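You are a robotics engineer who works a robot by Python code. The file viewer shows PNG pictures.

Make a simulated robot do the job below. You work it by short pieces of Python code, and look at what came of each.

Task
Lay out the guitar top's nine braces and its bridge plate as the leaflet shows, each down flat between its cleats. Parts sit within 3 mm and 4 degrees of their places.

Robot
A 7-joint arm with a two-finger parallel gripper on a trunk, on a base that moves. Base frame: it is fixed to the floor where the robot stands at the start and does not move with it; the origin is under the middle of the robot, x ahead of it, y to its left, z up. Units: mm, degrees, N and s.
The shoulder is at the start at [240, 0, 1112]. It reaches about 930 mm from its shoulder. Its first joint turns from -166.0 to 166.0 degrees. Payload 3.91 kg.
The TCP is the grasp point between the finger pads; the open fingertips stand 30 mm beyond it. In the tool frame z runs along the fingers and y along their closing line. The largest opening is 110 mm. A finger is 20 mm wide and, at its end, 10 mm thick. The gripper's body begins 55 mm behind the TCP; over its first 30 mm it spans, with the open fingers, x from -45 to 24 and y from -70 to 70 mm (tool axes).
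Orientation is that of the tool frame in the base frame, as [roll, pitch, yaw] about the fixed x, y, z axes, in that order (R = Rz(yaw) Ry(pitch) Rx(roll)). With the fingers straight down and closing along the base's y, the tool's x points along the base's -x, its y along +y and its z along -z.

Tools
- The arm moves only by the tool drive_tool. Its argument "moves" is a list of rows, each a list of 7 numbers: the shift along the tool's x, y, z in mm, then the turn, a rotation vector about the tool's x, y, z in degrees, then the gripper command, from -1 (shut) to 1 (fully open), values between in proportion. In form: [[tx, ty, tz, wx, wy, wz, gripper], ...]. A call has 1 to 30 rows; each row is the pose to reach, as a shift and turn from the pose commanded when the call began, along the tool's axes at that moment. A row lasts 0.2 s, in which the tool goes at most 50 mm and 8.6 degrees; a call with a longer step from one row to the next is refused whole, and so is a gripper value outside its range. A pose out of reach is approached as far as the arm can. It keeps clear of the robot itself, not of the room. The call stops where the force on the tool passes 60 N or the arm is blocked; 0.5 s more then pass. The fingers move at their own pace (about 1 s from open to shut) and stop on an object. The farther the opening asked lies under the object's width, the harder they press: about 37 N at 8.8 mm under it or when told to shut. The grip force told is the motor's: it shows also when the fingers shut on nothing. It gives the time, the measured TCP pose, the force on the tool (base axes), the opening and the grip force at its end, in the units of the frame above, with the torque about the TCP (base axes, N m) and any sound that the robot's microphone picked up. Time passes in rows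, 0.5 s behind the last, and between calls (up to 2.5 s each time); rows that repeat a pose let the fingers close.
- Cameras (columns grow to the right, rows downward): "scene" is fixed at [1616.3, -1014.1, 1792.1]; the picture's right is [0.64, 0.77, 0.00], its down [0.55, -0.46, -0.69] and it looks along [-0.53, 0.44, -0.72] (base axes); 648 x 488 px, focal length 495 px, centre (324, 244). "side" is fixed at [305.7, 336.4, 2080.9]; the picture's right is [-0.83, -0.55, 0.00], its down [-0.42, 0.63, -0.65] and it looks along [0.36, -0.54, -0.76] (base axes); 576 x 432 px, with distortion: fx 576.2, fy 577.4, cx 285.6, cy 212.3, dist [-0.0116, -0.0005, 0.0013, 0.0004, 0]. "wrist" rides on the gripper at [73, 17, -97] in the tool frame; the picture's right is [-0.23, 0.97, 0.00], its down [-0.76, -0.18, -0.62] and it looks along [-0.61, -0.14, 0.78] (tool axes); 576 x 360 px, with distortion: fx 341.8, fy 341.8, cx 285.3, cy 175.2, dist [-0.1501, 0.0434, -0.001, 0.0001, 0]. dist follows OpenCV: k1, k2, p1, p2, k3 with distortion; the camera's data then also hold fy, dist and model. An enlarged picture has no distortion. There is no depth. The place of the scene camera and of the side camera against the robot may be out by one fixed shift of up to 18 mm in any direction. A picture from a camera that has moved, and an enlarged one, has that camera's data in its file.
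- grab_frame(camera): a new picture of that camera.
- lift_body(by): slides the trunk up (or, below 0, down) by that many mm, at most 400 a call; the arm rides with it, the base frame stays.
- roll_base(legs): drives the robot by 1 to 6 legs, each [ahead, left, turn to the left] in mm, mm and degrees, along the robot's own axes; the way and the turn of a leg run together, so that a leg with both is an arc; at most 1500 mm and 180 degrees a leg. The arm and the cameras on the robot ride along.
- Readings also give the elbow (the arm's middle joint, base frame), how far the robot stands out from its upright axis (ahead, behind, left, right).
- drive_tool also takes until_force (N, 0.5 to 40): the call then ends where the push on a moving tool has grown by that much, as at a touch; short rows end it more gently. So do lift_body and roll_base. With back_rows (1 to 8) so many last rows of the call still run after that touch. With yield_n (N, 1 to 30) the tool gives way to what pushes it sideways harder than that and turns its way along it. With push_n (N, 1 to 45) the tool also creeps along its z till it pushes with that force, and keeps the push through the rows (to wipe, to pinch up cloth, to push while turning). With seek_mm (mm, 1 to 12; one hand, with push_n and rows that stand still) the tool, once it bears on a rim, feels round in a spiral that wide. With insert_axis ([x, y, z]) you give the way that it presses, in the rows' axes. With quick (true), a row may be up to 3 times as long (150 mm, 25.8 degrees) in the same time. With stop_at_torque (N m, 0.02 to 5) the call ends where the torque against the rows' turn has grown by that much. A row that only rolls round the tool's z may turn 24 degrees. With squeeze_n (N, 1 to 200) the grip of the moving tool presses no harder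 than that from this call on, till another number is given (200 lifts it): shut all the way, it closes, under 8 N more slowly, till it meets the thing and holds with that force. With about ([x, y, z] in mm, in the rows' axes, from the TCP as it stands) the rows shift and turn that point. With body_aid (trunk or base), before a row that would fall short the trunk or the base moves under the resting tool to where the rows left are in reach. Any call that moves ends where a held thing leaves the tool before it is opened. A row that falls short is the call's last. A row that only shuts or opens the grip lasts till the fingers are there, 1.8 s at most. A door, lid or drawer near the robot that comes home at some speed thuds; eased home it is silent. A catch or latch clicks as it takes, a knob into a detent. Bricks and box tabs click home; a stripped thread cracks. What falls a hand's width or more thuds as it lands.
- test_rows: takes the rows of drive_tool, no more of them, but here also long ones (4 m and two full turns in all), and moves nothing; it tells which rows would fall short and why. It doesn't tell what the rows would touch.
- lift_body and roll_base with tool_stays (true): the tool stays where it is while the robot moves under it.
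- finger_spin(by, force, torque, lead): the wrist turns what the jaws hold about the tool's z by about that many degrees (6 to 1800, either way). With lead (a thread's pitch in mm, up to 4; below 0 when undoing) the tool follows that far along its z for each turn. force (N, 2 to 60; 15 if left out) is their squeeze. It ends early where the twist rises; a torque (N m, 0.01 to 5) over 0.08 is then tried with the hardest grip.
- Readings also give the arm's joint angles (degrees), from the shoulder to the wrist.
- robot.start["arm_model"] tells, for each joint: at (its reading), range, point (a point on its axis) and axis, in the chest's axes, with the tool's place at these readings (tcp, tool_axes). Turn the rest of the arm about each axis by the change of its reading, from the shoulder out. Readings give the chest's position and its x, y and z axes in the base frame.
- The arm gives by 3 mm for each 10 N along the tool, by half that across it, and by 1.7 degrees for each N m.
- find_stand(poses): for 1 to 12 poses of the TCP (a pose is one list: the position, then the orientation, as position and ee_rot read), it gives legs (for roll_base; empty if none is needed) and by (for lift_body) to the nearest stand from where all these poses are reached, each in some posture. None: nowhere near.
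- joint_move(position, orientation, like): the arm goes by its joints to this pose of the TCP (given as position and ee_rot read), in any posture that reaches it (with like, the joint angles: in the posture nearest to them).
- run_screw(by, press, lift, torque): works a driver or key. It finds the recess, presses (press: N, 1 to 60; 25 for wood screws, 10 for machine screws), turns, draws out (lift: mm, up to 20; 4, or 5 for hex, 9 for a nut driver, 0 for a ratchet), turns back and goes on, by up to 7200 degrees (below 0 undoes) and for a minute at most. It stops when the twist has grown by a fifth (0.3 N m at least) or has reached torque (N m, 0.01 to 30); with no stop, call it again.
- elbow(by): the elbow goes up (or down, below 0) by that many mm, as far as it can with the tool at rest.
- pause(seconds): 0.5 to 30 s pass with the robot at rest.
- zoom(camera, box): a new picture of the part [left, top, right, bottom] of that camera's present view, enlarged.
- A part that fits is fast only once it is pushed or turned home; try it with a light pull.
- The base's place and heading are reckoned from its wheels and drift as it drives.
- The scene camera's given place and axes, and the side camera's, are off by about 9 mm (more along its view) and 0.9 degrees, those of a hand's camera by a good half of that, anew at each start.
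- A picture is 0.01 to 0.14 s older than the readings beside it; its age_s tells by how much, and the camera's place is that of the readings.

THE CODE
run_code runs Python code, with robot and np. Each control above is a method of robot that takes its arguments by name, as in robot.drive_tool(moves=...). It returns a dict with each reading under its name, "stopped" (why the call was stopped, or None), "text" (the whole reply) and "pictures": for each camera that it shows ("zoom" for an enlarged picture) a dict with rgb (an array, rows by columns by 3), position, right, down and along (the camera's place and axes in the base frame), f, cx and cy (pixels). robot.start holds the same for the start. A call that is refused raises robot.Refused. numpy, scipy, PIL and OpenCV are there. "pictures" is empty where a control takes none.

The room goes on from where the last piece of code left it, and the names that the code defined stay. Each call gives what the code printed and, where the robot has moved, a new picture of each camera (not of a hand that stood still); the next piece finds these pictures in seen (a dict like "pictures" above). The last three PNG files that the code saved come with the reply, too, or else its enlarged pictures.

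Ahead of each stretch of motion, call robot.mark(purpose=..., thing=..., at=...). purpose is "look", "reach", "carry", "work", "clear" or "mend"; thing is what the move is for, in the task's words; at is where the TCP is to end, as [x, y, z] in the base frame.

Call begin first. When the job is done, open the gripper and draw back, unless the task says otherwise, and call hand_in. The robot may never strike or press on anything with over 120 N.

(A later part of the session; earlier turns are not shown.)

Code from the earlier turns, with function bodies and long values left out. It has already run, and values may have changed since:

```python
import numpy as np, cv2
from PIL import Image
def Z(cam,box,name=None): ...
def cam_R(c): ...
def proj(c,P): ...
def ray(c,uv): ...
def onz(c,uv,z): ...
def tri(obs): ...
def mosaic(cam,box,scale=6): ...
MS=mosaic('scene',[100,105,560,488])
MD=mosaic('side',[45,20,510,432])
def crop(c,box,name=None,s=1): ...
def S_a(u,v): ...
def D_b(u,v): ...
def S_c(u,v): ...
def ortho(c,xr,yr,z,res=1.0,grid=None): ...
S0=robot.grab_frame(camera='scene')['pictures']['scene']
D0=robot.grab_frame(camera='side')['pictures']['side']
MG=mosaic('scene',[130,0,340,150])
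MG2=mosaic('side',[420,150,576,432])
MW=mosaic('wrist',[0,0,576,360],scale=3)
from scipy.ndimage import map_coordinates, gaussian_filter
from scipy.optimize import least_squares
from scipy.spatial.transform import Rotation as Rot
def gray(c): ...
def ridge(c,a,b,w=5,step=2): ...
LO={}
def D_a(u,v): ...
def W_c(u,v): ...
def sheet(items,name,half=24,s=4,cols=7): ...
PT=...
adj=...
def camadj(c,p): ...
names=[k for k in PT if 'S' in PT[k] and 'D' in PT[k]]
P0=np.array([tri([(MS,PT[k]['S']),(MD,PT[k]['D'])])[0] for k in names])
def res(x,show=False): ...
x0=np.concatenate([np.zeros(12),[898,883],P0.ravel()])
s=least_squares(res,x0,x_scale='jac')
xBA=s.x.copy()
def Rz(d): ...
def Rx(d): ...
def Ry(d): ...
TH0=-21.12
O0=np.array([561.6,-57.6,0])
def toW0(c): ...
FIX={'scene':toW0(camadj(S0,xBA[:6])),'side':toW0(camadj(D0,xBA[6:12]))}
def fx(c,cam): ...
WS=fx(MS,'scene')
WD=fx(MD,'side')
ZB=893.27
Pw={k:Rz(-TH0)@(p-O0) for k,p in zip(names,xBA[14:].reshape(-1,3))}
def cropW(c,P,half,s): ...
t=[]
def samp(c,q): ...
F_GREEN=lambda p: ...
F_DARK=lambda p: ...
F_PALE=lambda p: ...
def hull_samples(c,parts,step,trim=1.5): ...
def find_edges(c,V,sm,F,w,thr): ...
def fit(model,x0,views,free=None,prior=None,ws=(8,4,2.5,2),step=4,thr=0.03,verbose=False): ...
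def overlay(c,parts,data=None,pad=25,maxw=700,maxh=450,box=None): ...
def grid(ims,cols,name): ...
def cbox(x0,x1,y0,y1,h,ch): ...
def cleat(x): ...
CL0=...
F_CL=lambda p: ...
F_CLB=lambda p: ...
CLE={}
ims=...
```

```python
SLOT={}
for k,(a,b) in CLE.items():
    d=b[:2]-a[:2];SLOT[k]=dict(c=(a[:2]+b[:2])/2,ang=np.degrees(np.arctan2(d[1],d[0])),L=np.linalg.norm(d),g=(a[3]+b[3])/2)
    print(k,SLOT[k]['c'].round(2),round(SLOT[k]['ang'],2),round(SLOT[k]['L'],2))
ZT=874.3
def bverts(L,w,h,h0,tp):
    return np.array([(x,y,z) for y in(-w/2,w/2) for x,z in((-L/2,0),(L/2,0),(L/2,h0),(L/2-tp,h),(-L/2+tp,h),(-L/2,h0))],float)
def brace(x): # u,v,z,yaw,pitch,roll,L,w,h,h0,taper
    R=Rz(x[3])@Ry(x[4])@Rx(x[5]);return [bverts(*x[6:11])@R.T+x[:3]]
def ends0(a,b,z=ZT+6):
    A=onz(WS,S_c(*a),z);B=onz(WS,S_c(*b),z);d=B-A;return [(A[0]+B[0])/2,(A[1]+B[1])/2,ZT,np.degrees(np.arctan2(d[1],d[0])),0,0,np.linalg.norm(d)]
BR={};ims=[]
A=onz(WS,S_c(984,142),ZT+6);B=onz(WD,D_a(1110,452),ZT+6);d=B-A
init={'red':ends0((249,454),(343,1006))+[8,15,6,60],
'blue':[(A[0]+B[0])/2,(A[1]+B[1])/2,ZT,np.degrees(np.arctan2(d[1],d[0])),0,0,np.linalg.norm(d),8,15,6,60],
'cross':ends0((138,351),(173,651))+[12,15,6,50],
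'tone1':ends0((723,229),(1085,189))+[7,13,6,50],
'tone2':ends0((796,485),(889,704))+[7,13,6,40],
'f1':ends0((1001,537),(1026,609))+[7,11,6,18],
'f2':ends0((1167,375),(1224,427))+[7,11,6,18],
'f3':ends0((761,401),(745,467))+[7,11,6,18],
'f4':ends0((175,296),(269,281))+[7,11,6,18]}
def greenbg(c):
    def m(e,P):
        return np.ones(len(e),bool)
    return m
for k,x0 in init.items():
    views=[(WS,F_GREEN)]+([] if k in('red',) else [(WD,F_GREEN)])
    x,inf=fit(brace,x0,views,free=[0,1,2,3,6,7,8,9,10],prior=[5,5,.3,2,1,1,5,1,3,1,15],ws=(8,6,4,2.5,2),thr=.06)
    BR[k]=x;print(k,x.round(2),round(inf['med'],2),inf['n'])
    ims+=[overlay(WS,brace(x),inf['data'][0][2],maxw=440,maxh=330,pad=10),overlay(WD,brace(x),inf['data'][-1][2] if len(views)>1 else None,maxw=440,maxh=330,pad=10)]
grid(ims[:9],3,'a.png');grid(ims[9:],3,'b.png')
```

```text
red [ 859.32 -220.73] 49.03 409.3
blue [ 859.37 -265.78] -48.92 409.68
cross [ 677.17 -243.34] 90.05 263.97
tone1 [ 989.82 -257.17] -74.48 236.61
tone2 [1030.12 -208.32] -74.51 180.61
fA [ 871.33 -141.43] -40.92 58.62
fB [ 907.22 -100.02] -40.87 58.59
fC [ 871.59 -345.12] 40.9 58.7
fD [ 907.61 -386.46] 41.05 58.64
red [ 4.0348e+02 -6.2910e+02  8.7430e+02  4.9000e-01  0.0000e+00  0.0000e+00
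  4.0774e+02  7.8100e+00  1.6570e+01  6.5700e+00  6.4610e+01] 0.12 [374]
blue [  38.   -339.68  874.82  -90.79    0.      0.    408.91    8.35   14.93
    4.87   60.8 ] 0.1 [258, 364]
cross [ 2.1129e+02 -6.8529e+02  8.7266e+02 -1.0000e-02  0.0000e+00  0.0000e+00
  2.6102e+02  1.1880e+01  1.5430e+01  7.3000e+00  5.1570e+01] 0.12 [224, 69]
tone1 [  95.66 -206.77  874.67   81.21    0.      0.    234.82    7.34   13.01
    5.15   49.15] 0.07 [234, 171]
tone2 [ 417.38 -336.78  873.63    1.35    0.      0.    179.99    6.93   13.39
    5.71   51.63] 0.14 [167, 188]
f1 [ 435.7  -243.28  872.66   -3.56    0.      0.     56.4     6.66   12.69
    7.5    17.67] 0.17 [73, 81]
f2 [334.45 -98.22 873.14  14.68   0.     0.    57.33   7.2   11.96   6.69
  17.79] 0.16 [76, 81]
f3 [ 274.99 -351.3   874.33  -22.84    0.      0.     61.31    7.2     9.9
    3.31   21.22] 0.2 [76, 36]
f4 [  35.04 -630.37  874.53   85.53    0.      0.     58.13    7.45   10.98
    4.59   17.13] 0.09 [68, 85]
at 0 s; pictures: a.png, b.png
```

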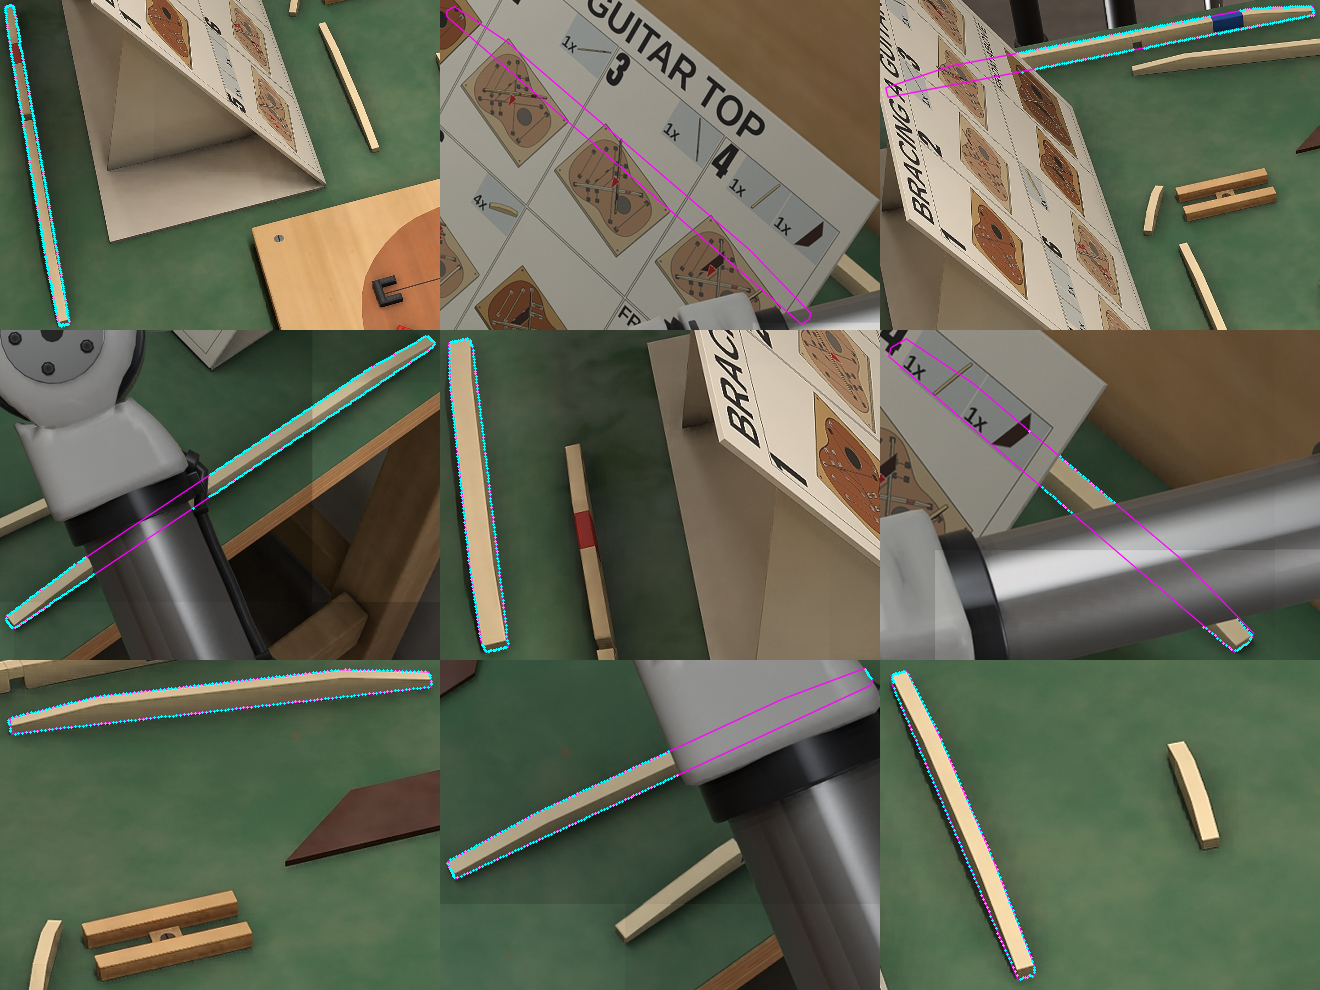

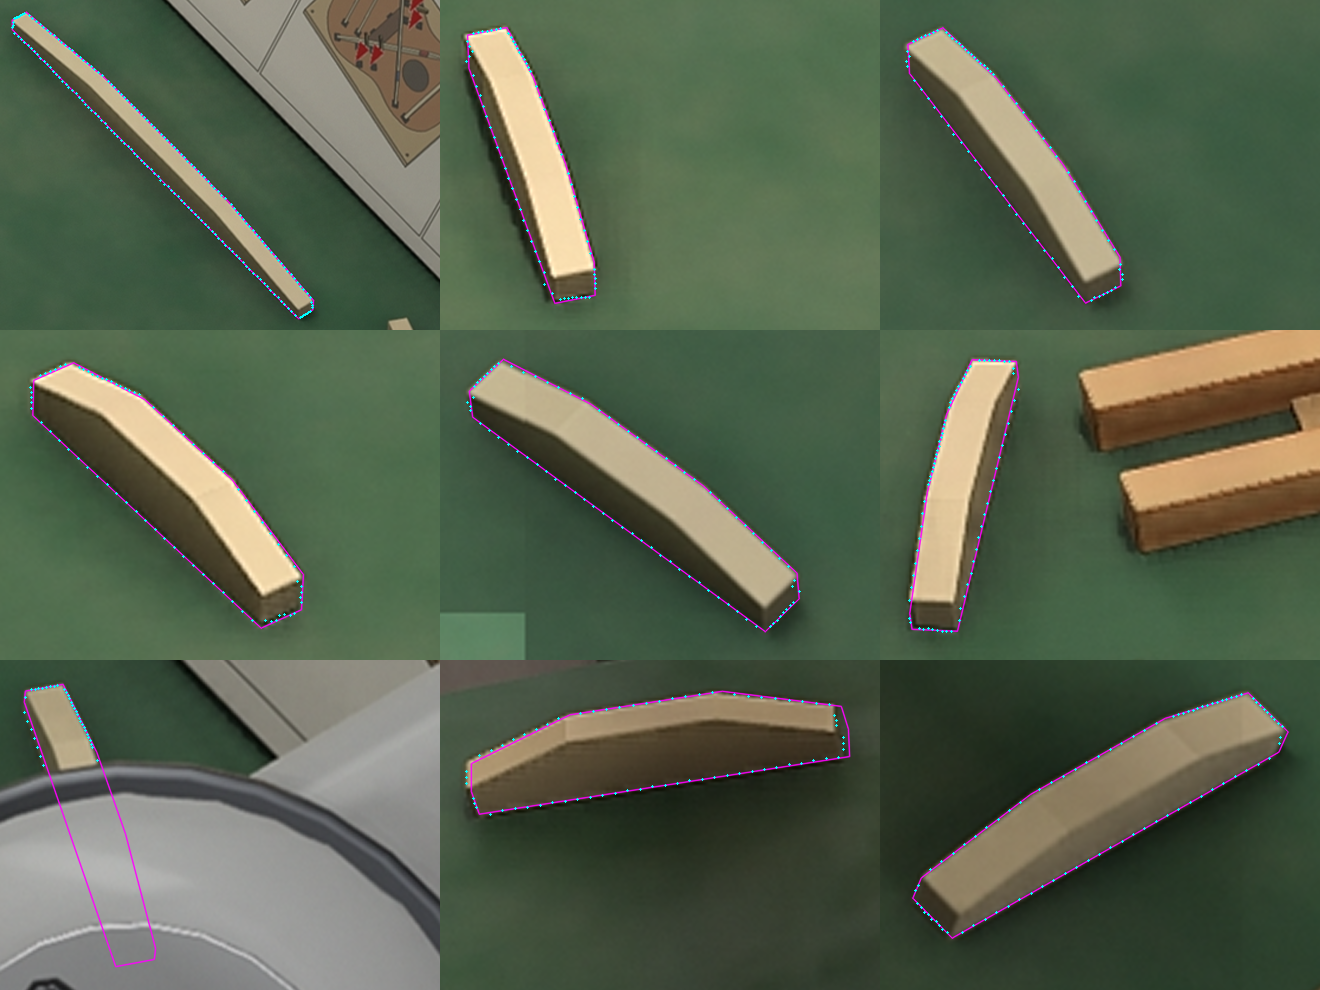

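```python
def pose_of(r): return np.array(r['position'],float),Rot.from_euler('xyz',r['ee_rot'],degrees=True).as_matrix()
p0,R0=pose_of(robot.start)
pW=Rz(-TH0)@(p0-O0);RW=Rz(-TH0)@R0
print(pW)
GS=fx(MG,'scene');GD=fx(MG2,'side')
def box(x0,x1,y0,y1,z0,z1): return np.array([(x,y,z) for x in(x0,x1) for y in(y0,y1) for z in(z0,z1)],float)
def drawbox(im,c,V,col,lo,s):
    uv=(proj(c,V)-lo)*s
    for i in range(8):
        for b in(1,2,4):
            if i&b==0: cv2.line(im,tuple((uv[i]*16).astype(int)),tuple((uv[i|b]*16).astype(int)),col,1,cv2.LINE_AA,4)
def showtool(c,p,R,boxes,lo,hi,s):
    lo=np.array(lo,float);im=cv2.warpAffine(c['rgb'],np.array([[s,0,-s*lo[0]],[0,s,-s*lo[1]]],float),(int((hi[0]-lo[0])*s),int((hi[1]-lo[1])*s)),flags=cv2.INTER_CUBIC)
    for B,col in boxes: drawbox(im,c,B@R.T+p,col,lo,s)
    return im
bx=[(box(-10,10,55,65,10,30),(0,255,0)),(box(-10,10,-65,-55,10,30),(0,255,0))]
Image.fromarray(showtool(GS,pW,RW,bx,(100,0),(500,360),3)).save('a.png')
Image.fromarray(showtool(GD,pW,RW,bx,(340,440),(936,1000),2)).save('b.png')
def W2B0(p): return Rz(TH0)@np.array(p,float)+O0
def Rtool(ax):  # fingers down, tool x at heading ax
    return Rz(ax)@np.diag([1.,-1,-1])
def eul(R): return Rot.from_matrix(R).as_euler('xyz',degrees=True)
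def P6(p,R): return [float(v) for v in list(W2B0(p))+list(eul(Rz(TH0)@R))]
for nm,ps in {'red':[P6([403,-629,906],Rtool(180))],'cross':[P6([211,-685,906],Rtool(180))],
  'redslot':[P6([859,-221,925],Rtool(229))],'both':[P6([403,-629,906],Rtool(180)),P6([859,-221,925],Rtool(229))],
  'front':[P6([38,-340,906],Rtool(90)),P6([1030,-208,925],Rtool(105)),P6([908,-386,925],Rtool(221))]}.items():
    r=robot.find_stand(poses=ps);print(nm,r['text'])
```

```text
[-129.77300474 -432.51296771 1153.3       ]
red legs: [[75.0, -225.0, 0.0], [0.0, 0.0, -30.0]]
by: 0.0
cross legs: [[75.0, -225.0, 0.0]]
by: 0.0
redslot legs: [[975.0, 75.0, 0.0], [0.0, 0.0, -30.0]]
by: 0.0
both legs: [[1050.0, 0.0, 0.0], [0.0, 0.0, -90.0]]
by: 0.0
front legs: [[1050.0, 0.0, 0.0], [0.0, 0.0, -90.0]]
by: 0.0
at 0 s; pictures: scene, wrist, side, a.png, b.png
```

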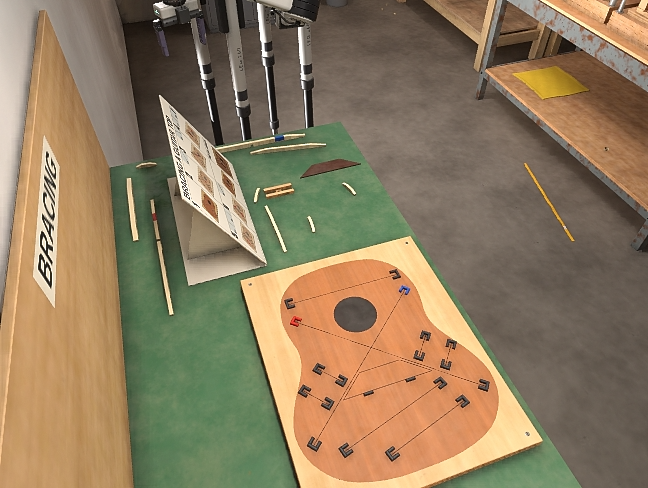

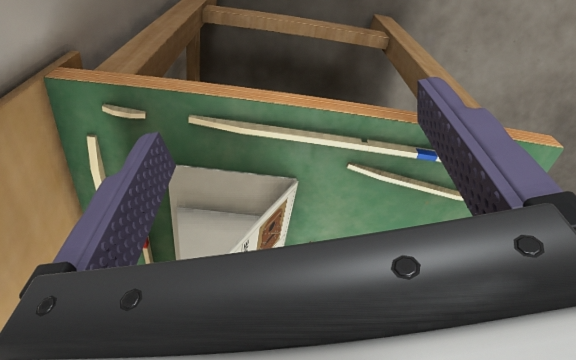

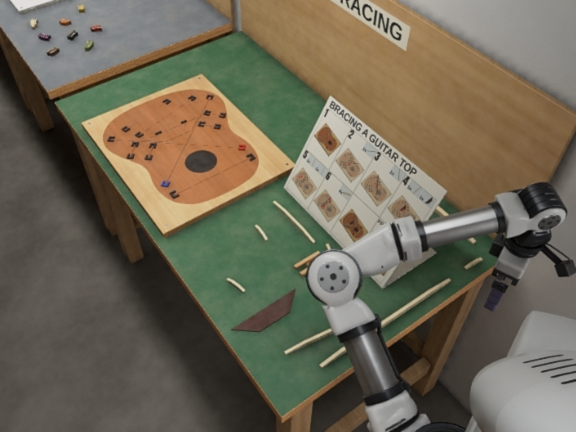

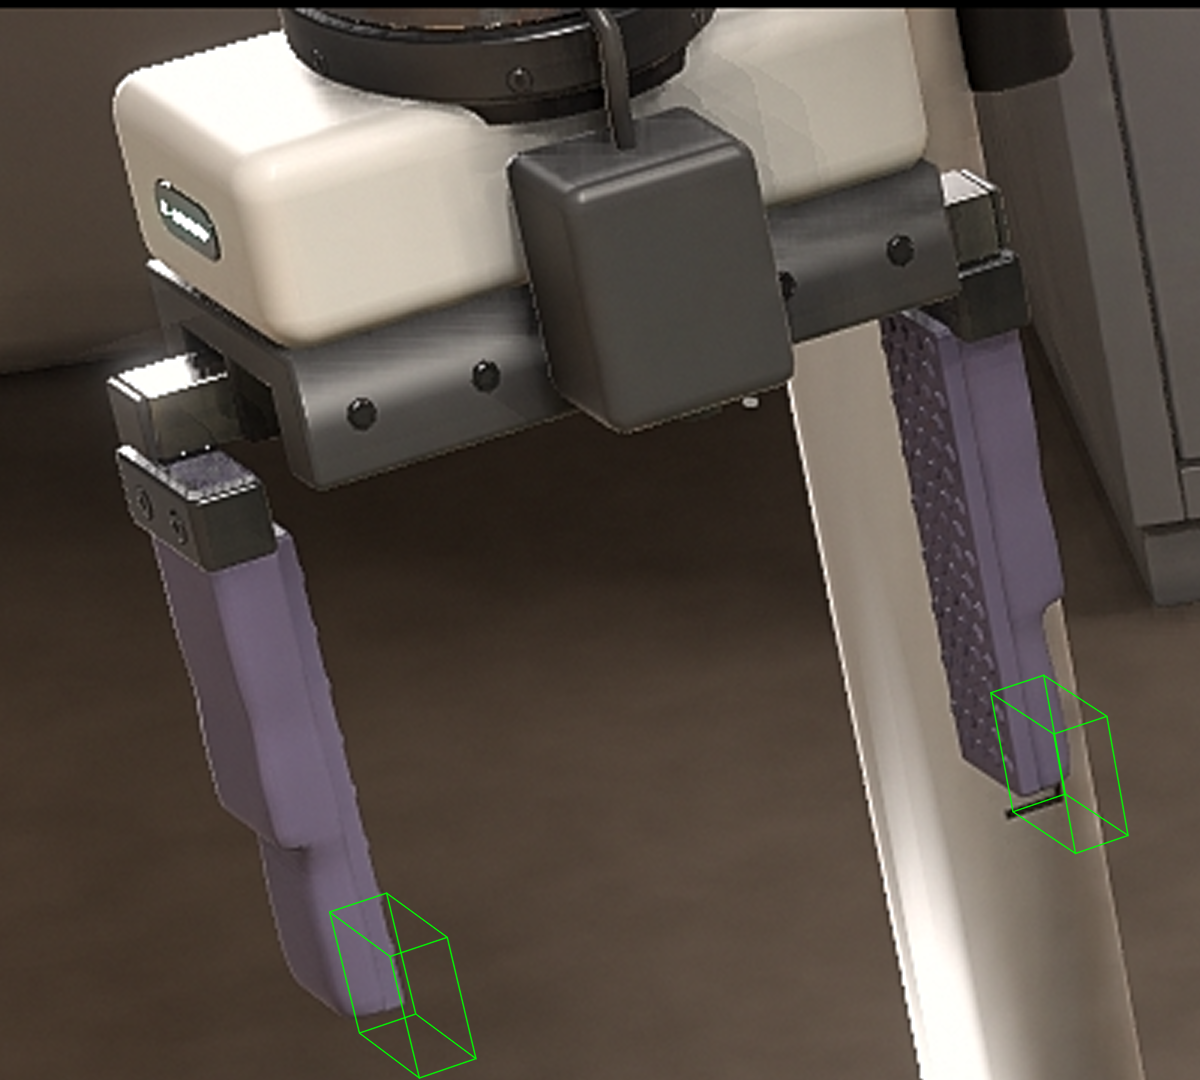

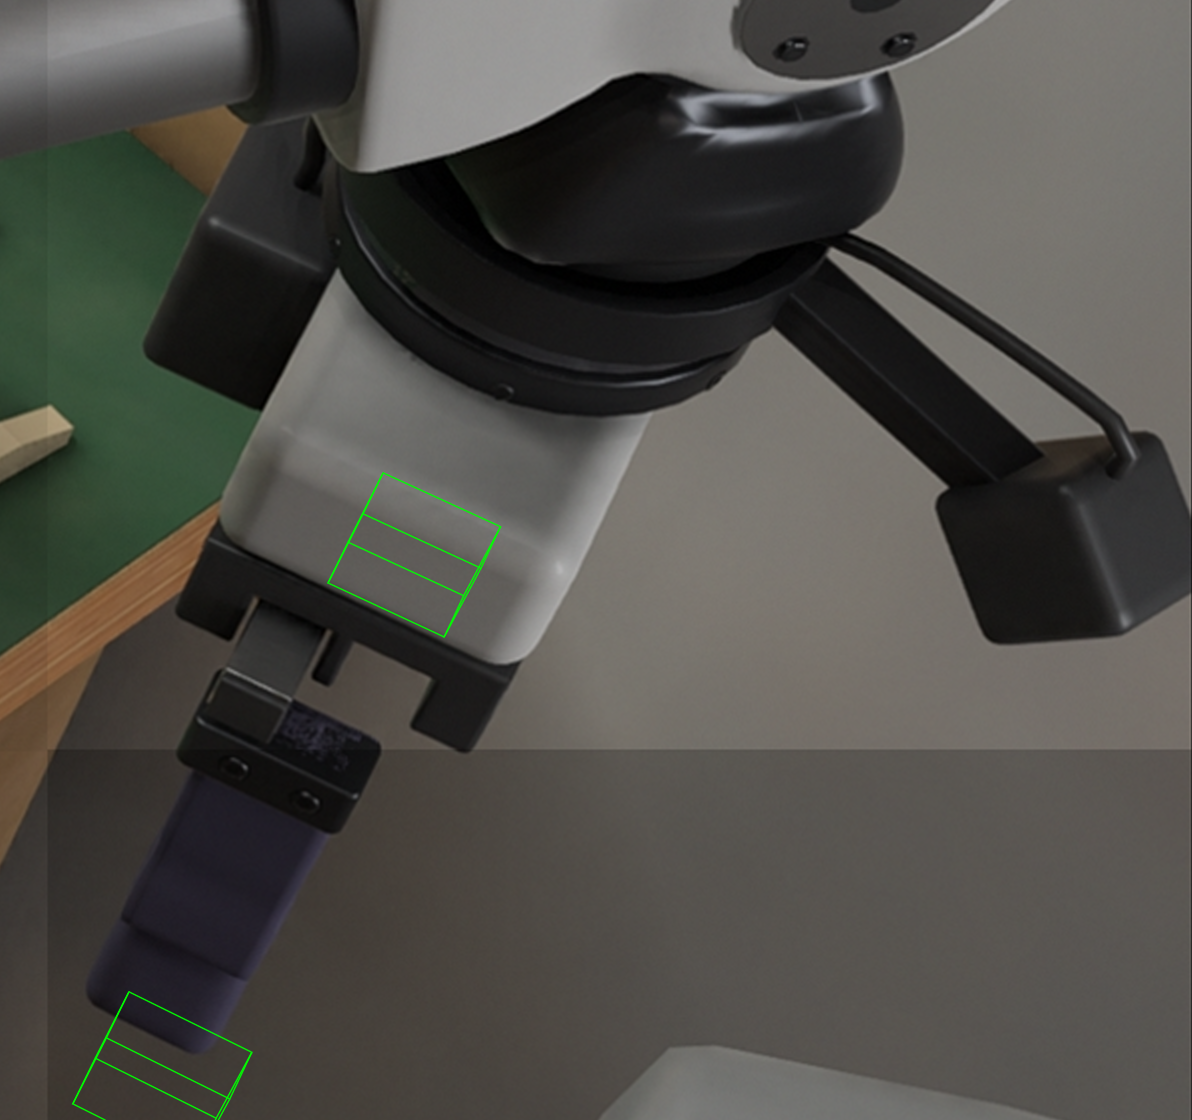

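```python
WW=toW0(MW)
def vtx(k,i): return brace(BR[k])[0][i]
# vertex order per side: 0 bottom-,1 bottom+,2 top end+,3 knee+,4 knee-,5 top end- ; +6 for the +y side
items=[];CAND={}
for k,idx,cams in [('f4',[2,8,5,11],'SDW'),('cross',[5,11],'SDW'),('blue',[2,8],'DW'),('blue',[5,11],'SD'),('tone1',[5,11],'SW'),('tone1',[2,8],'SD'),('tone2',[2,8,5,11],'SD')]:
    for i in idx:
        for c in cams:
            cc={'S':WS,'D':WD,'W':WW}[c];uv=proj(cc,vtx(k,i));CAND[(k,i,c)]=uv;items.append((f'{k}.{i}{c}',cc,uv))
sheet([it for it in items if it[0][-1]!='W'],'a.png',half=16,s=6,cols=8)
sheet([it for it in items if it[0][-1]=='W'],'b.png',half=40,s=4,cols=5)
MWf=mosaic('wrist',[90,50,500,230],scale=6)
crop(MWf,[0,0,2460,1080],'c.png',0.64)
```

```text
at 0 s; pictures: a.png, b.png, c.png
```

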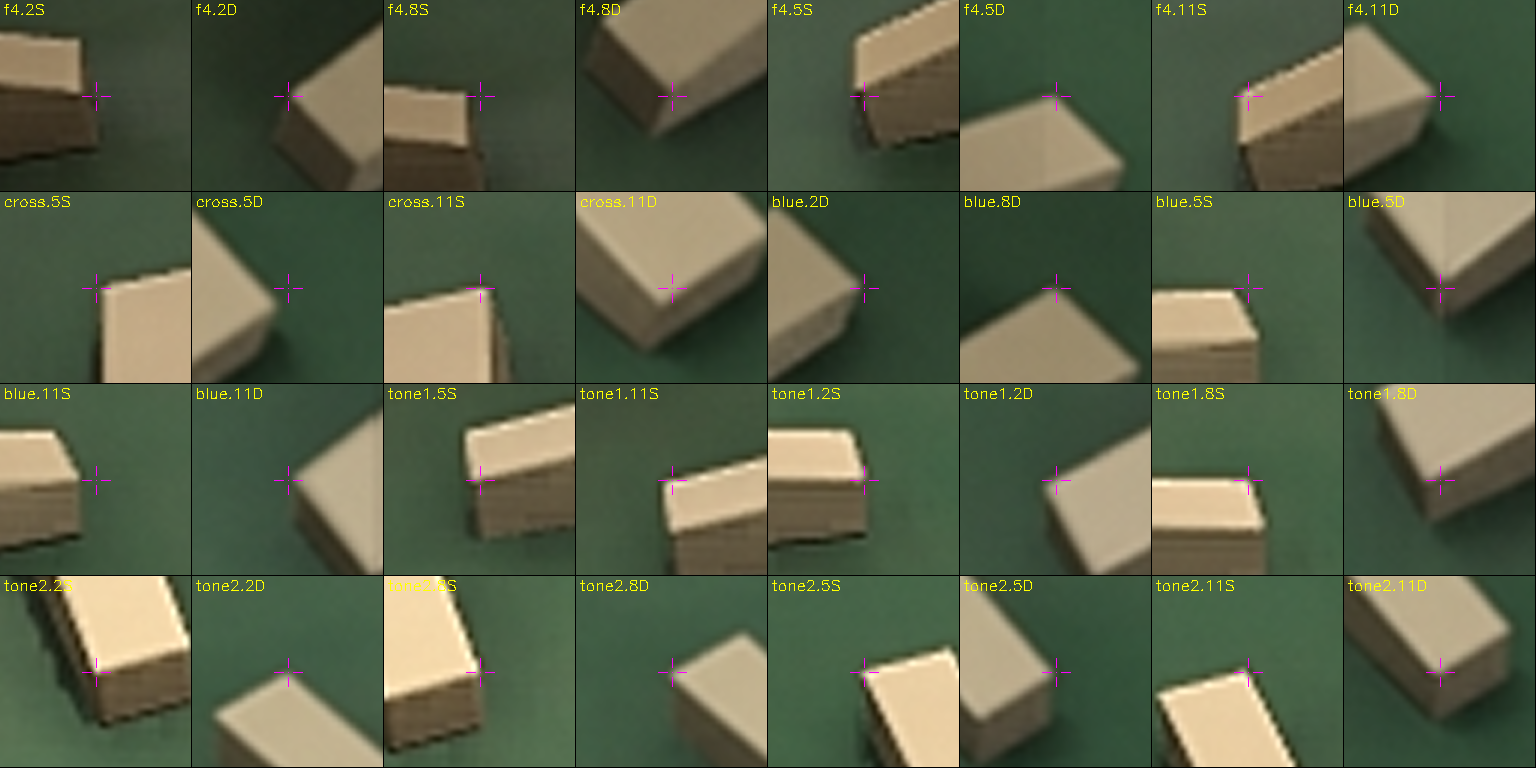

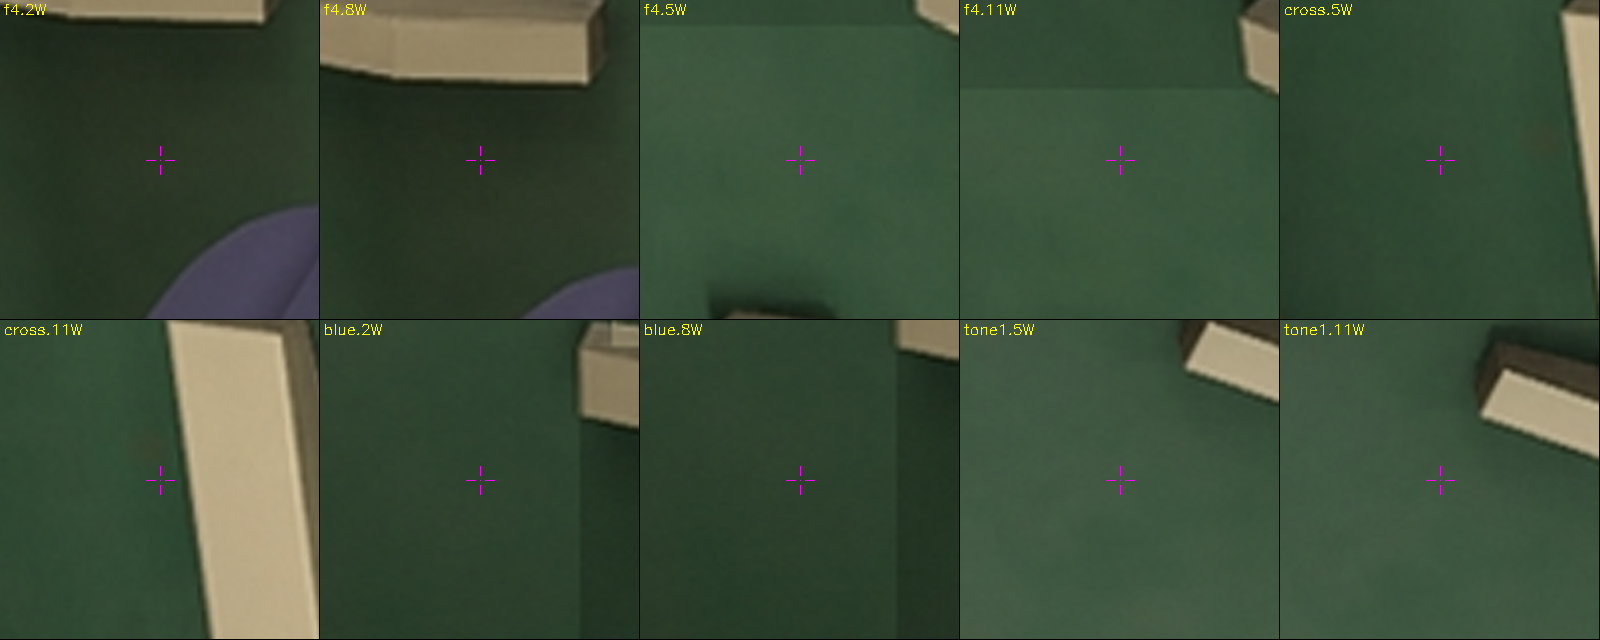

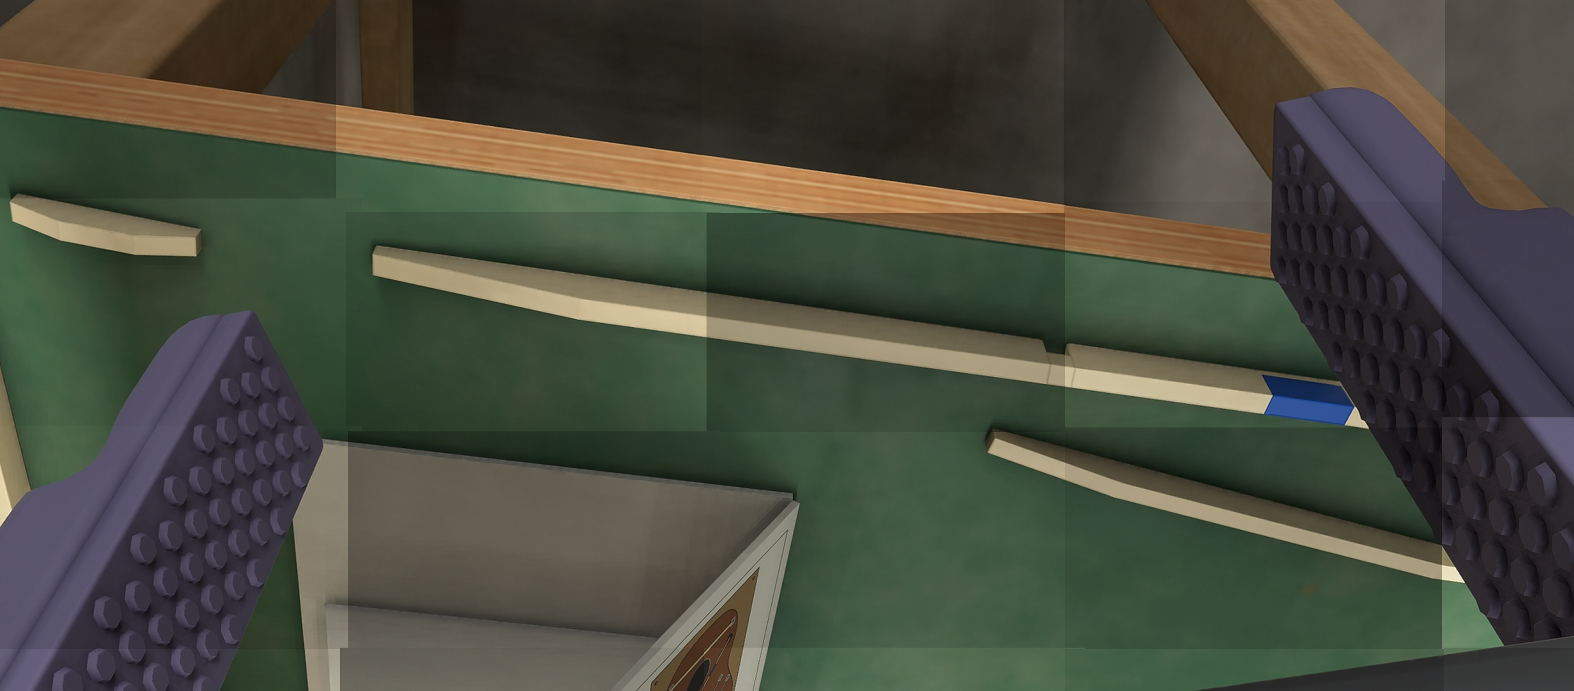

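```python
ad={'f4.2S':(-15,-5),'f4.2D':(5,0),'f4.8S':(-15,-2),'f4.8D':(-6,-3),'f4.5S':(-11,-6),'f4.5D':(-2,0),'f4.11S':(-10,-3),'f4.11D':(-5,-2),
'cross.5S':(7,0),'cross.5D':(-11,19),'cross.11S':(8,-1),'cross.11D':(-10,19),'blue.2D':(-4,-1),'blue.8D':(0,-2),'blue.5S':(-17,2),'blue.5D':(0,-1),
'blue.11S':(-16,0),'blue.11D':(5,-1),'tone1.5S':(-10,0),'tone1.11S':(-9,4),'tone1.2S':(-1,-1),'tone1.2D':(-13,7),'tone1.8S':(1,0),'tone1.8D':(-16,9),
'tone2.2S':(-1,0),'tone2.2D':(-1,1),'tone2.8S':(-1,2),'tone2.8D':(0,2),'tone2.5S':(-3,-1),'tone2.5D':(-4,3),'tone2.11S':(-4,-3),'tone2.11D':(-2,3),
'f4.2W':(103,-137),'f4.8W':(110,-138),'f4.5W':(117,-145),'f4.11W':(121,-141),'cross.5W':(121,-147),'cross.11W':(121,-145),'blue.2W':(100,-132),'blue.8W':(97,-131),'tone1.5W':(66,-113),'tone1.11W':(63,-111)}
for k,d in ad.items():
    c=k[-1];n,i=k[:-1].split('.');PT.setdefault(k[:-1],{})[c]=CAND[(n,int(i),c)]+np.array(d)/(4 if c=='W' else 6)
def conv(cf,ct,uv): return (np.array(uv,float)-[cf['cx'],cf['cy']])/cf['f']*ct['f']+[ct['cx'],ct['cy']]
TIP=[((10,-55,30),'W',conv(MWf,MW,np.array([252,310])/.64)),((-10,-55,30),'W',conv(MWf,MW,np.array([323,443])/.64)),
((10,55,30),'W',conv(MWf,MW,np.array([1276,103])/.64)),((-10,55,30),'W',conv(MWf,MW,np.array([1272,277])/.64)),
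((10,55,30),'S',conv(MG,MS,np.array([966,758])/3+[100,0])),((-10,55,30),'S',conv(MG,MS,np.array([1024,797])/3+[100,0])),((-10,-55,30),'S',conv(MG,MS,np.array([404,1008])/3+[100,0])),
((0,60,29),'D',conv(MG2,MD,np.array([145,1030])/2+[340,440]))]
names=[k for k in PT if len(PT[k])>1]
cs0={'S':camadj(MS,xBA[:6]),'D':camadj(MD,xBA[6:12]),'W':MW}
P0=np.array([tri([(cs0[c],uv) for c,uv in PT[k].items()])[0] for k in names])
def res2(x,show=False):
    cs={'S':camadj(MS,x[:6]),'D':camadj(MD,x[6:12]),'W':camadj(MW,x[12:18])};zb,zp,ze=x[18:21];sh=x[21:24];P=x[24:].reshape(-1,3)
    r=[x[:3]/.6,(x[3:6]-sh)/6,x[6:9]/.6,(x[9:12]-sh)/6,sh/8,x[12:15]/.35,x[15:18]/3]
    for k,p in zip(names,P):
        e=np.concatenate([proj(cs[c],p)-PT[k][c] for c in PT[k]]);r.append(e/(0.4 if '.' in k else .8))
        if show: print(k,(Rz(-TH0)@(p-O0)).round(1),e.round(1))
        if k[:3]=='scr': r.append([(p[2]-zb-.3)/.4])
        if k[:2]=='pl': r.append([(p[2]-zp)/.2])
        if '.' in k: r.append([(p[2]-ze)/.3])
    i=names.index('lfT1');j=names.index('lfT4');r.append([(P[i,2]-P[j,2])/.3])
    for k,o in LO.items():
        a=onz(cs['S'],o['S'],zb);b=onz(cs['D'],o['D'],zb);t=a[1]-a[0];t/=np.linalg.norm(t);n=np.array([-t[1],t[0],0])
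        e=(b-a[0])@n;r.append(e/0.08)
        if show: print(k,e.round(2))
    for q,c,uv in TIP:
        e=proj(cs[c],p0+R0@np.array(q))-uv;r.append(e/{'W':6,'S':2,'D':4}[c])
        if show: print(q,c,e.round(1))
    return np.concatenate(r)
x0=np.concatenate([xBA[:12],np.zeros(6),[893,877,879.5],np.zeros(3),P0.ravel()])
s=least_squares(res2,x0,x_scale='jac',loss='soft_l1',f_scale=2);res2(s.x,True);np.set_printoptions(suppress=True,linewidth=170);print(s.x[:24].round(2),s.cost)
xB2=s.x.copy()
```

```text
scr1 [ 582.7 -436.4  880.9] [-0.2 -0.2 -0.3 -0.2]
scr2 [582.8 -38.8 881. ] [-0.3 -0.2 -0.3 -0.2]
scr3 [1090.1  -39.3  880.9] [ 0.1 -0.1  0.  -0.3]
plA [ 231.8 -208.4  864.7] [-0.2 -0.  -0.1  0. ]
plB [228.4 -16.8 864.6] [-0.4 -0.5 -0.4 -0.2]
plC [184.6 -69.2 864.6] [-2.4 -0.3 -1.4  0.1]
plD [ 186.4 -157.8  864.8] [-0.8  0.5 -0.5  0.5]
bFL [ -7.8   5.6 860.6] [-1.4 -0.1 -0.7  0.1]
bBL [  -8.5 -728.7  860.5] [ 0.1  0.  -0.1  0. ]
lfT1 [ 524.4 -530.8 1124. ] [0.1 0.4 0.2 0.4]
lfT4 [ 106.1 -530.3 1123.8] [-1.8 -1.3 -1.5  0.4]
lfB1 [ 524.3 -381.5  866.3] [-0.6 -0.1 -0.7  0.2]
lfB4 [ 106.2 -381.2  867.1] [-0.  -0.1  0.1 -0.1]
lfK4 [ 106.6 -572.4  863.6] [-0.2 -0.1 -0.2  0.1]
f4.2 [  32.  -595.1  866.8] [-0.1 -0.  -0.1 -0.2  0.1 -0.3]
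f4.8 [  25.  -594.2  866.6] [ 0.6  0.1  0.5  0.2 -0.3  0.5]
f4.5 [  27.5 -652.4  866.8] [ 0.1  0.1  0.2  0.2 -0.1  0.3]
f4.11 [  20.4 -651.7  866.8] [ 0.2  0.  -0.1  0.1 -0.2 -0. ]
cross.5 [  71.3 -682.9  866.7] [-0.1 -0.1  0.1 -0.3  0.3 -0.1]
cross.11 [  71.3 -671.   866.7] [-0.1 -0.1 -0.2 -0.2  0.1 -0.3]
blue.2 [  22.6 -537.6  866.7] [ 0.1 -0.   0.   0. ]
blue.8 [  30.9 -537.8  866.8] [-0.1 -0.  -0.1 -0.1]
blue.5 [  28.6 -129.8  866.7] [ 0.7  0.   0.4 -0.1]
blue.11 [  36.7 -130.   866.8] [ 0.2  0.1  0.1 -0. ]
tone1.5 [  72.4 -317.2  866.7] [ 0.1 -0.  -0.1 -0. ]
tone1.11 [  65.7 -316.2  866.7] [-0.2  0.   0.2  0.1]
tone1.2 [109.1 -84.9 866.9] [0.3 0.1 0.2 0. ]
tone1.8 [101.9 -83.6 866.8] [ 0.3  0.1  0.2 -0. ]
tone2.2 [ 497.9 -332.   866.8] [-0.2  0.  -0.2  0.1]
tone2.8 [ 497.7 -325.2  866.7] [-0.2 -0.1 -0.3  0. ]
tone2.5 [ 318.4 -336.   866.8] [ 0.  0.  0. -0.]
tone2.11 [ 318.1 -329.2  866.8] [-0.   0.1  0.   0. ]
red [-0.01  0.04]
blue [-0.05  0.05]
cross [ 0.06 -0.05]
tone1 [ 0.02 -0.03]
tone2 [-0.04 -0.03]
p12 [-0.02 -0.03]
p23 [-0.02  0.01]
p34 [ 0.03 -0.  ]
p41 [-0.02 -0.04]
(10, -55, 30) W [ 5.2 -0.7]
(-10, -55, 30) W [7.7 4. ]
(10, 55, 30) W [-2.9 -2.4]
(-10, 55, 30) W [-2.6 -4.1]
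(10, 55, 30) S [-2.2 -0.3]
(-10, 55, 30) S [-0.4  0.7]
(-10, -55, 30) S [ 3.1 -0.6]
(0, 60, 29) D [  4.9 -10.3]
[ -0.5   -0.11  -0.28  -8.5   11.57 -15.53  -0.12   0.26  -0.37  -6.05   4.1  -11.89  -0.21   0.1    0.4    0.29  -1.68  -0.93 880.82 864.66 866.76  -5.73   6.01 -11.01] 37.12519563781987
at 0 s; pictures: none, as the robot has not moved
```

```python
FIXold=FIX;WSo=WS;ZBo=ZB
FIX={'scene':toW0(camadj(S0,xB2[:6])),'side':toW0(camadj(D0,xB2[6:12]))}
WS=fx(MS,'scene');WD=fx(MD,'side');GS=fx(MG,'scene');GD=fx(MG2,'side');ZB=xB2[18];ZT=861.7
WW=toW0(camadj(MW,xB2[12:18]))
def remapP(p,zo,zn): return onz(WS,proj(WSo,[p[0],p[1],zo]),zn)
for k in CLE:
    for e in(0,1):
        x=CLE[k][e].copy();x[:2]=remapP(x,ZBo,ZB)[:2];F=F_CL if (k,e)==('red',0) else F_CLB
        x,inf=fit(cleat,x,[(WS,F),(WD,F)],free=[0,1,3,4,5,6,7],prior=[5,5,1,3,1,2,1,.3],step=2,ws=(3,2),thr=.05);CLE[k][e]=x
def mkslots():
    for k,(a,b) in CLE.items():
        d=b[:2]-a[:2];SLOT[k]=dict(c=(a[:2]+b[:2])/2,ang=np.degrees(np.arctan2(d[1],d[0])),L=np.linalg.norm(d),g=(a[3]+b[3])/2)
        print(k,SLOT[k]['c'].round(2),round(SLOT[k]['ang'],2),round(SLOT[k]['L'],2),round(SLOT[k]['g'],2))
mkslots()
for k in BR:
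    x=BR[k].copy();x[:2]=remapP(x,874.3,ZT)[:2];x[2]=ZT;x[9]=5
    x[7]={'red':8,'blue':8,'cross':12}.get(k,7);x[8]={'red':15,'blue':15,'cross':14,'tone1':13,'tone2':13}.get(k,11)
    if k[0]=='f':x[6]=57.6;x[10]=17.5
    views=[(WS,F_GREEN)]+([] if k in('red','f3') else [(WD,F_GREEN)])+([(WW,F_GREEN)] if k in('blue','cross','f4','tone1') else [])
    x,inf=fit(brace,x,views,free=[0,1,3,6,7,8,10],prior=[5,5,.3,2,1,1,(.05 if k=='f3' else 5),.3,(.02 if k in('red','f3') else 1),1,5],ws=(6,4,2.5,2),thr=.06)
    BR[k]=x;print(k,x.round(2),round(inf['med'],2),inf['n'])
bx=[(box(-10,10,55,65,10,30),(0,255,0)),(box(-10,10,-65,-55,10,30),(0,255,0)),(box(-24,24,-55,55,-100,-55),(255,255,0)),(box(-45,-24,-15,15,-100,-65),(0,255,255)),(box(60,100,0,35,-125,-85),(255,0,255))]
Image.fromarray(showtool(GS,pW,RW,bx,(100,0),(500,360),3)).save('a.png')
bx.append((box(-45,45,-45,45,-250,-160),(255,0,0)))
Image.fromarray(showtool(GD,pW,RW,bx,(340,140),(936,1000),1.4)).save('b.png')
```

```text
red [ 848.99 -215.33] 48.95 408.41 8.72
blue [ 848.94 -260.35] -49.03 408.55 8.84
cross [ 667.31 -237.68] 89.94 263.35 12.79
tone1 [ 979.05 -251.89] -74.59 236.05 7.77
tone2 [1019.35 -203.19] -74.61 180.19 7.77
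fA [ 861.1  -136.25] -41.01 58.43 7.73
fB [896.97 -94.97] -40.95 58.42 7.74
fC [ 860.97 -339.49] 40.84 58.54 7.81
fD [ 896.8  -380.79] 40.98 58.46 7.78
red [ 392.82 -622.09  861.7     0.38    0.      0.    408.28    7.98   15.      5.     65.21] 0.11 [373]
blue [  29.54 -333.71  861.7   -90.87    0.      0.    407.99    8.32   14.89    5.     59.53] 0.34 [256, 365, 371]
cross [ 202.48 -677.39  861.7    -0.15    0.      0.    262.82   11.95   14.95    5.     50.38] 0.1 [220, 67, 86]
tone1 [  87.22 -200.96  861.7    81.      0.      0.    234.38    7.37   12.91    5.     49.39] 0.27 [235, 172, 191]
tone2 [ 408.05 -330.57  861.7     1.3     0.      0.    179.99    6.96   13.32    5.     49.83] 0.1 [166, 186]
f1 [ 426.43 -237.38  861.7    -3.81    0.      0.     58.05    7.1    11.03    5.     17.79] 0.14 [73, 79]
f2 [325.69 -92.63 861.7   14.46   0.     0.    58.     7.88  10.53   5.    17.89] 0.19 [74, 81]
f3 [ 267.33 -345.02  861.7   -23.48    0.      0.     57.62    6.81   11.      5.     16.6 ] 0.12 [63]
f4 [  26.18 -623.46  861.7    85.59    0.      0.     57.42    7.58   10.76    5.     17.26] 0.2 [70, 85, 90]
at 0 s; pictures: a.png, b.png
```

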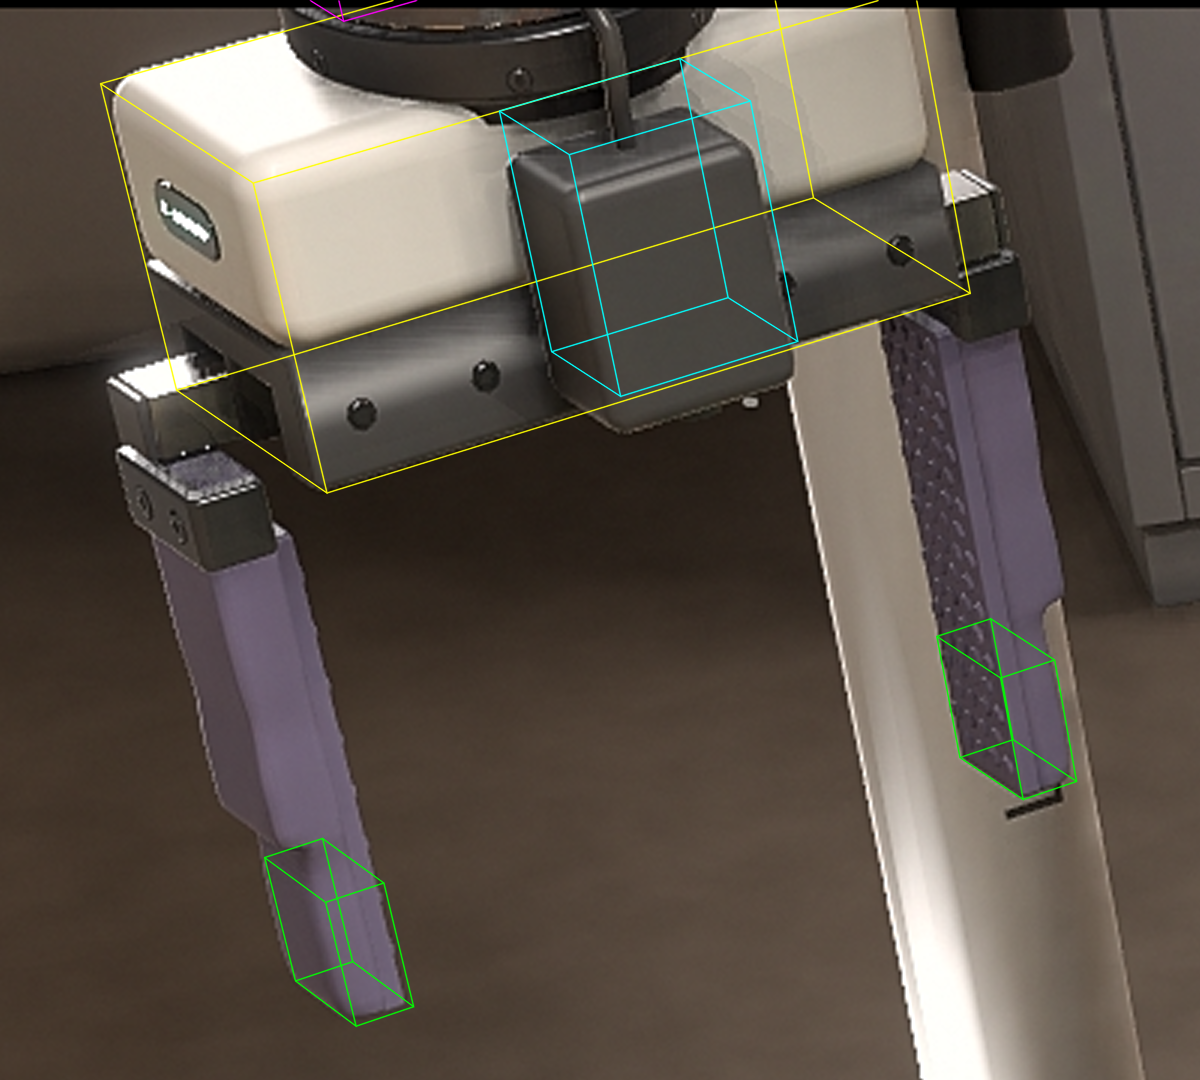

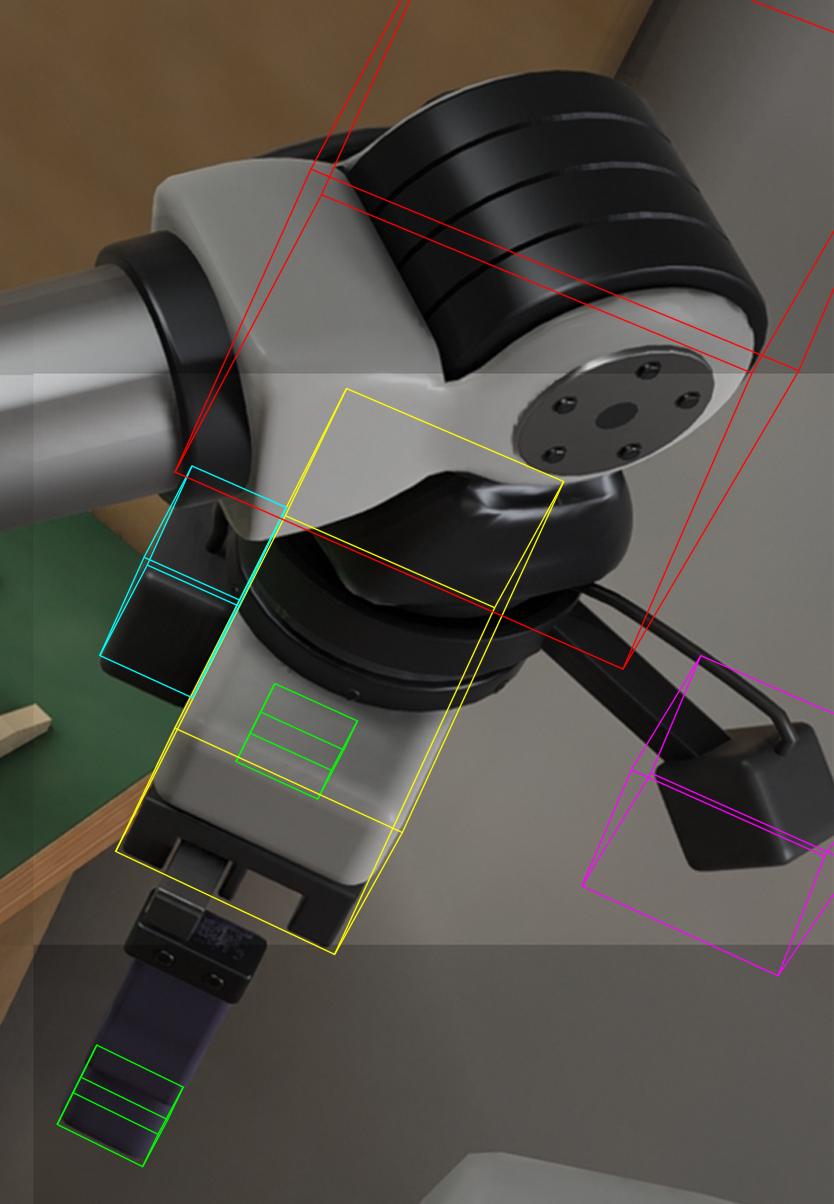

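```python
AM=robot.start['arm_model'];Q0=np.array(AM['at']);AP=np.array(AM['point']);AA=np.array(AM['axis']);AA/=np.linalg.norm(AA,axis=1,keepdims=True)
QR=np.array(AM['range']);TR0=np.array(AM['tool_axes']).T;U_,_,V_=np.linalg.svd(TR0);TR0=U_@V_
def fk(q):
    R=np.eye(3);t=np.zeros(3);pts=[];axs=[]
    for i in range(7):
        pts.append(R@AP[i]+t);axs.append(R@AA[i])
        Ri=Rot.from_rotvec(AA[i]*np.radians(q[i]-Q0[i])).as_matrix()
        t=t+R@(AP[i]-Ri@AP[i]);R=R@Ri
    return R@np.array(AM['tcp'])+t,R@TR0,np.array(pts),np.array(axs)
print(fk(np.zeros(7))[2].round(1),fk(np.zeros(7))[0].round(1),fk(np.zeros(7))[1].round(2),fk(np.zeros(7))[3].round(2))
def standW(legs,x=0,y=0,h=0):
    for a,l,t in legs:
        x+=a*np.cos(np.radians(h))-l*np.sin(np.radians(h));y+=a*np.sin(np.radians(h))+l*np.cos(np.radians(h));h+=t
    p=Rz(-TH0)@(np.array([x,y,0])-O0);return np.round([p[0],p[1],h-TH0],0)
for P in [(-500,-1200),(-500,-1270),(-300,-1220),(-700,-1250),(-600,-1350),(-900,-1300),(500,-640),(560,-640),(600,-690),(800,-690),(700,-740),(300,-780),(1030,-400)]:
    r=robot.find_stand(poses=[P6([P[0],P[1],895],Rtool(180))]);lg=r.get('legs')
    print(P,lg,r.get('by'),standW(lg) if lg is not None else None)
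```

```text
[[ 100.     0.   100. ]
 [ 100.     0.     0. ]
 [ 100.    -0.  -108. ]
 [ 135.3   -0.  -360. ]
 [ 100.1   -0.  -475.2]
 [ 100.1   -0.1 -719.9]
 [ 100.1   -0.1 -789.9]] [ 100.    -0.1 -924.9] [[-1.  0. -0.]
 [ 0.  1. -0.]
 [ 0. -0. -1.]] [[ 0.  0. -1.]
 [-0. -1.  0.]
 [ 0. -0. -1.]
 [ 0. -1.  0.]
 [-0. -0. -1.]
 [-0. -1.  0.]
 [-0. -0. -1.]]
(-500, -1200) [[-75.0, -225.0, 0.0], [0.0, 0.0, -90.0]] 0.0 [-534. -386.  -69.]
(-500, -1270) [[-75.0, -225.0, 0.0], [0.0, 0.0, -90.0]] 0.0 [-534. -386.  -69.]
(-300, -1220) [[-75.0, -225.0, 0.0], [0.0, 0.0, -90.0]] 0.0 [-534. -386.  -69.]
(-700, -1250) [[-225.0, -150.0, 0.0], [0.0, 0.0, -90.0]] 0.0 [-700. -370.  -69.]
(-600, -1350) None None None
(-900, -1300) None None None
(500, -640) None None None
(560, -640) None None None
(600, -690) None None None
(800, -690) None None None
(700, -740) None None None
(300, -780) [[75.0, -225.0, 0.0], [0.0, 0.0, -60.0]] 0.0 [-394. -331.  -39.]
(1030, -400) [[1200.0, 0.0, 0.0], [0.0, 0.0, -60.0]] 0.0 [575. 284. -39.]
at 0 s; pictures: scene, wrist, side
```

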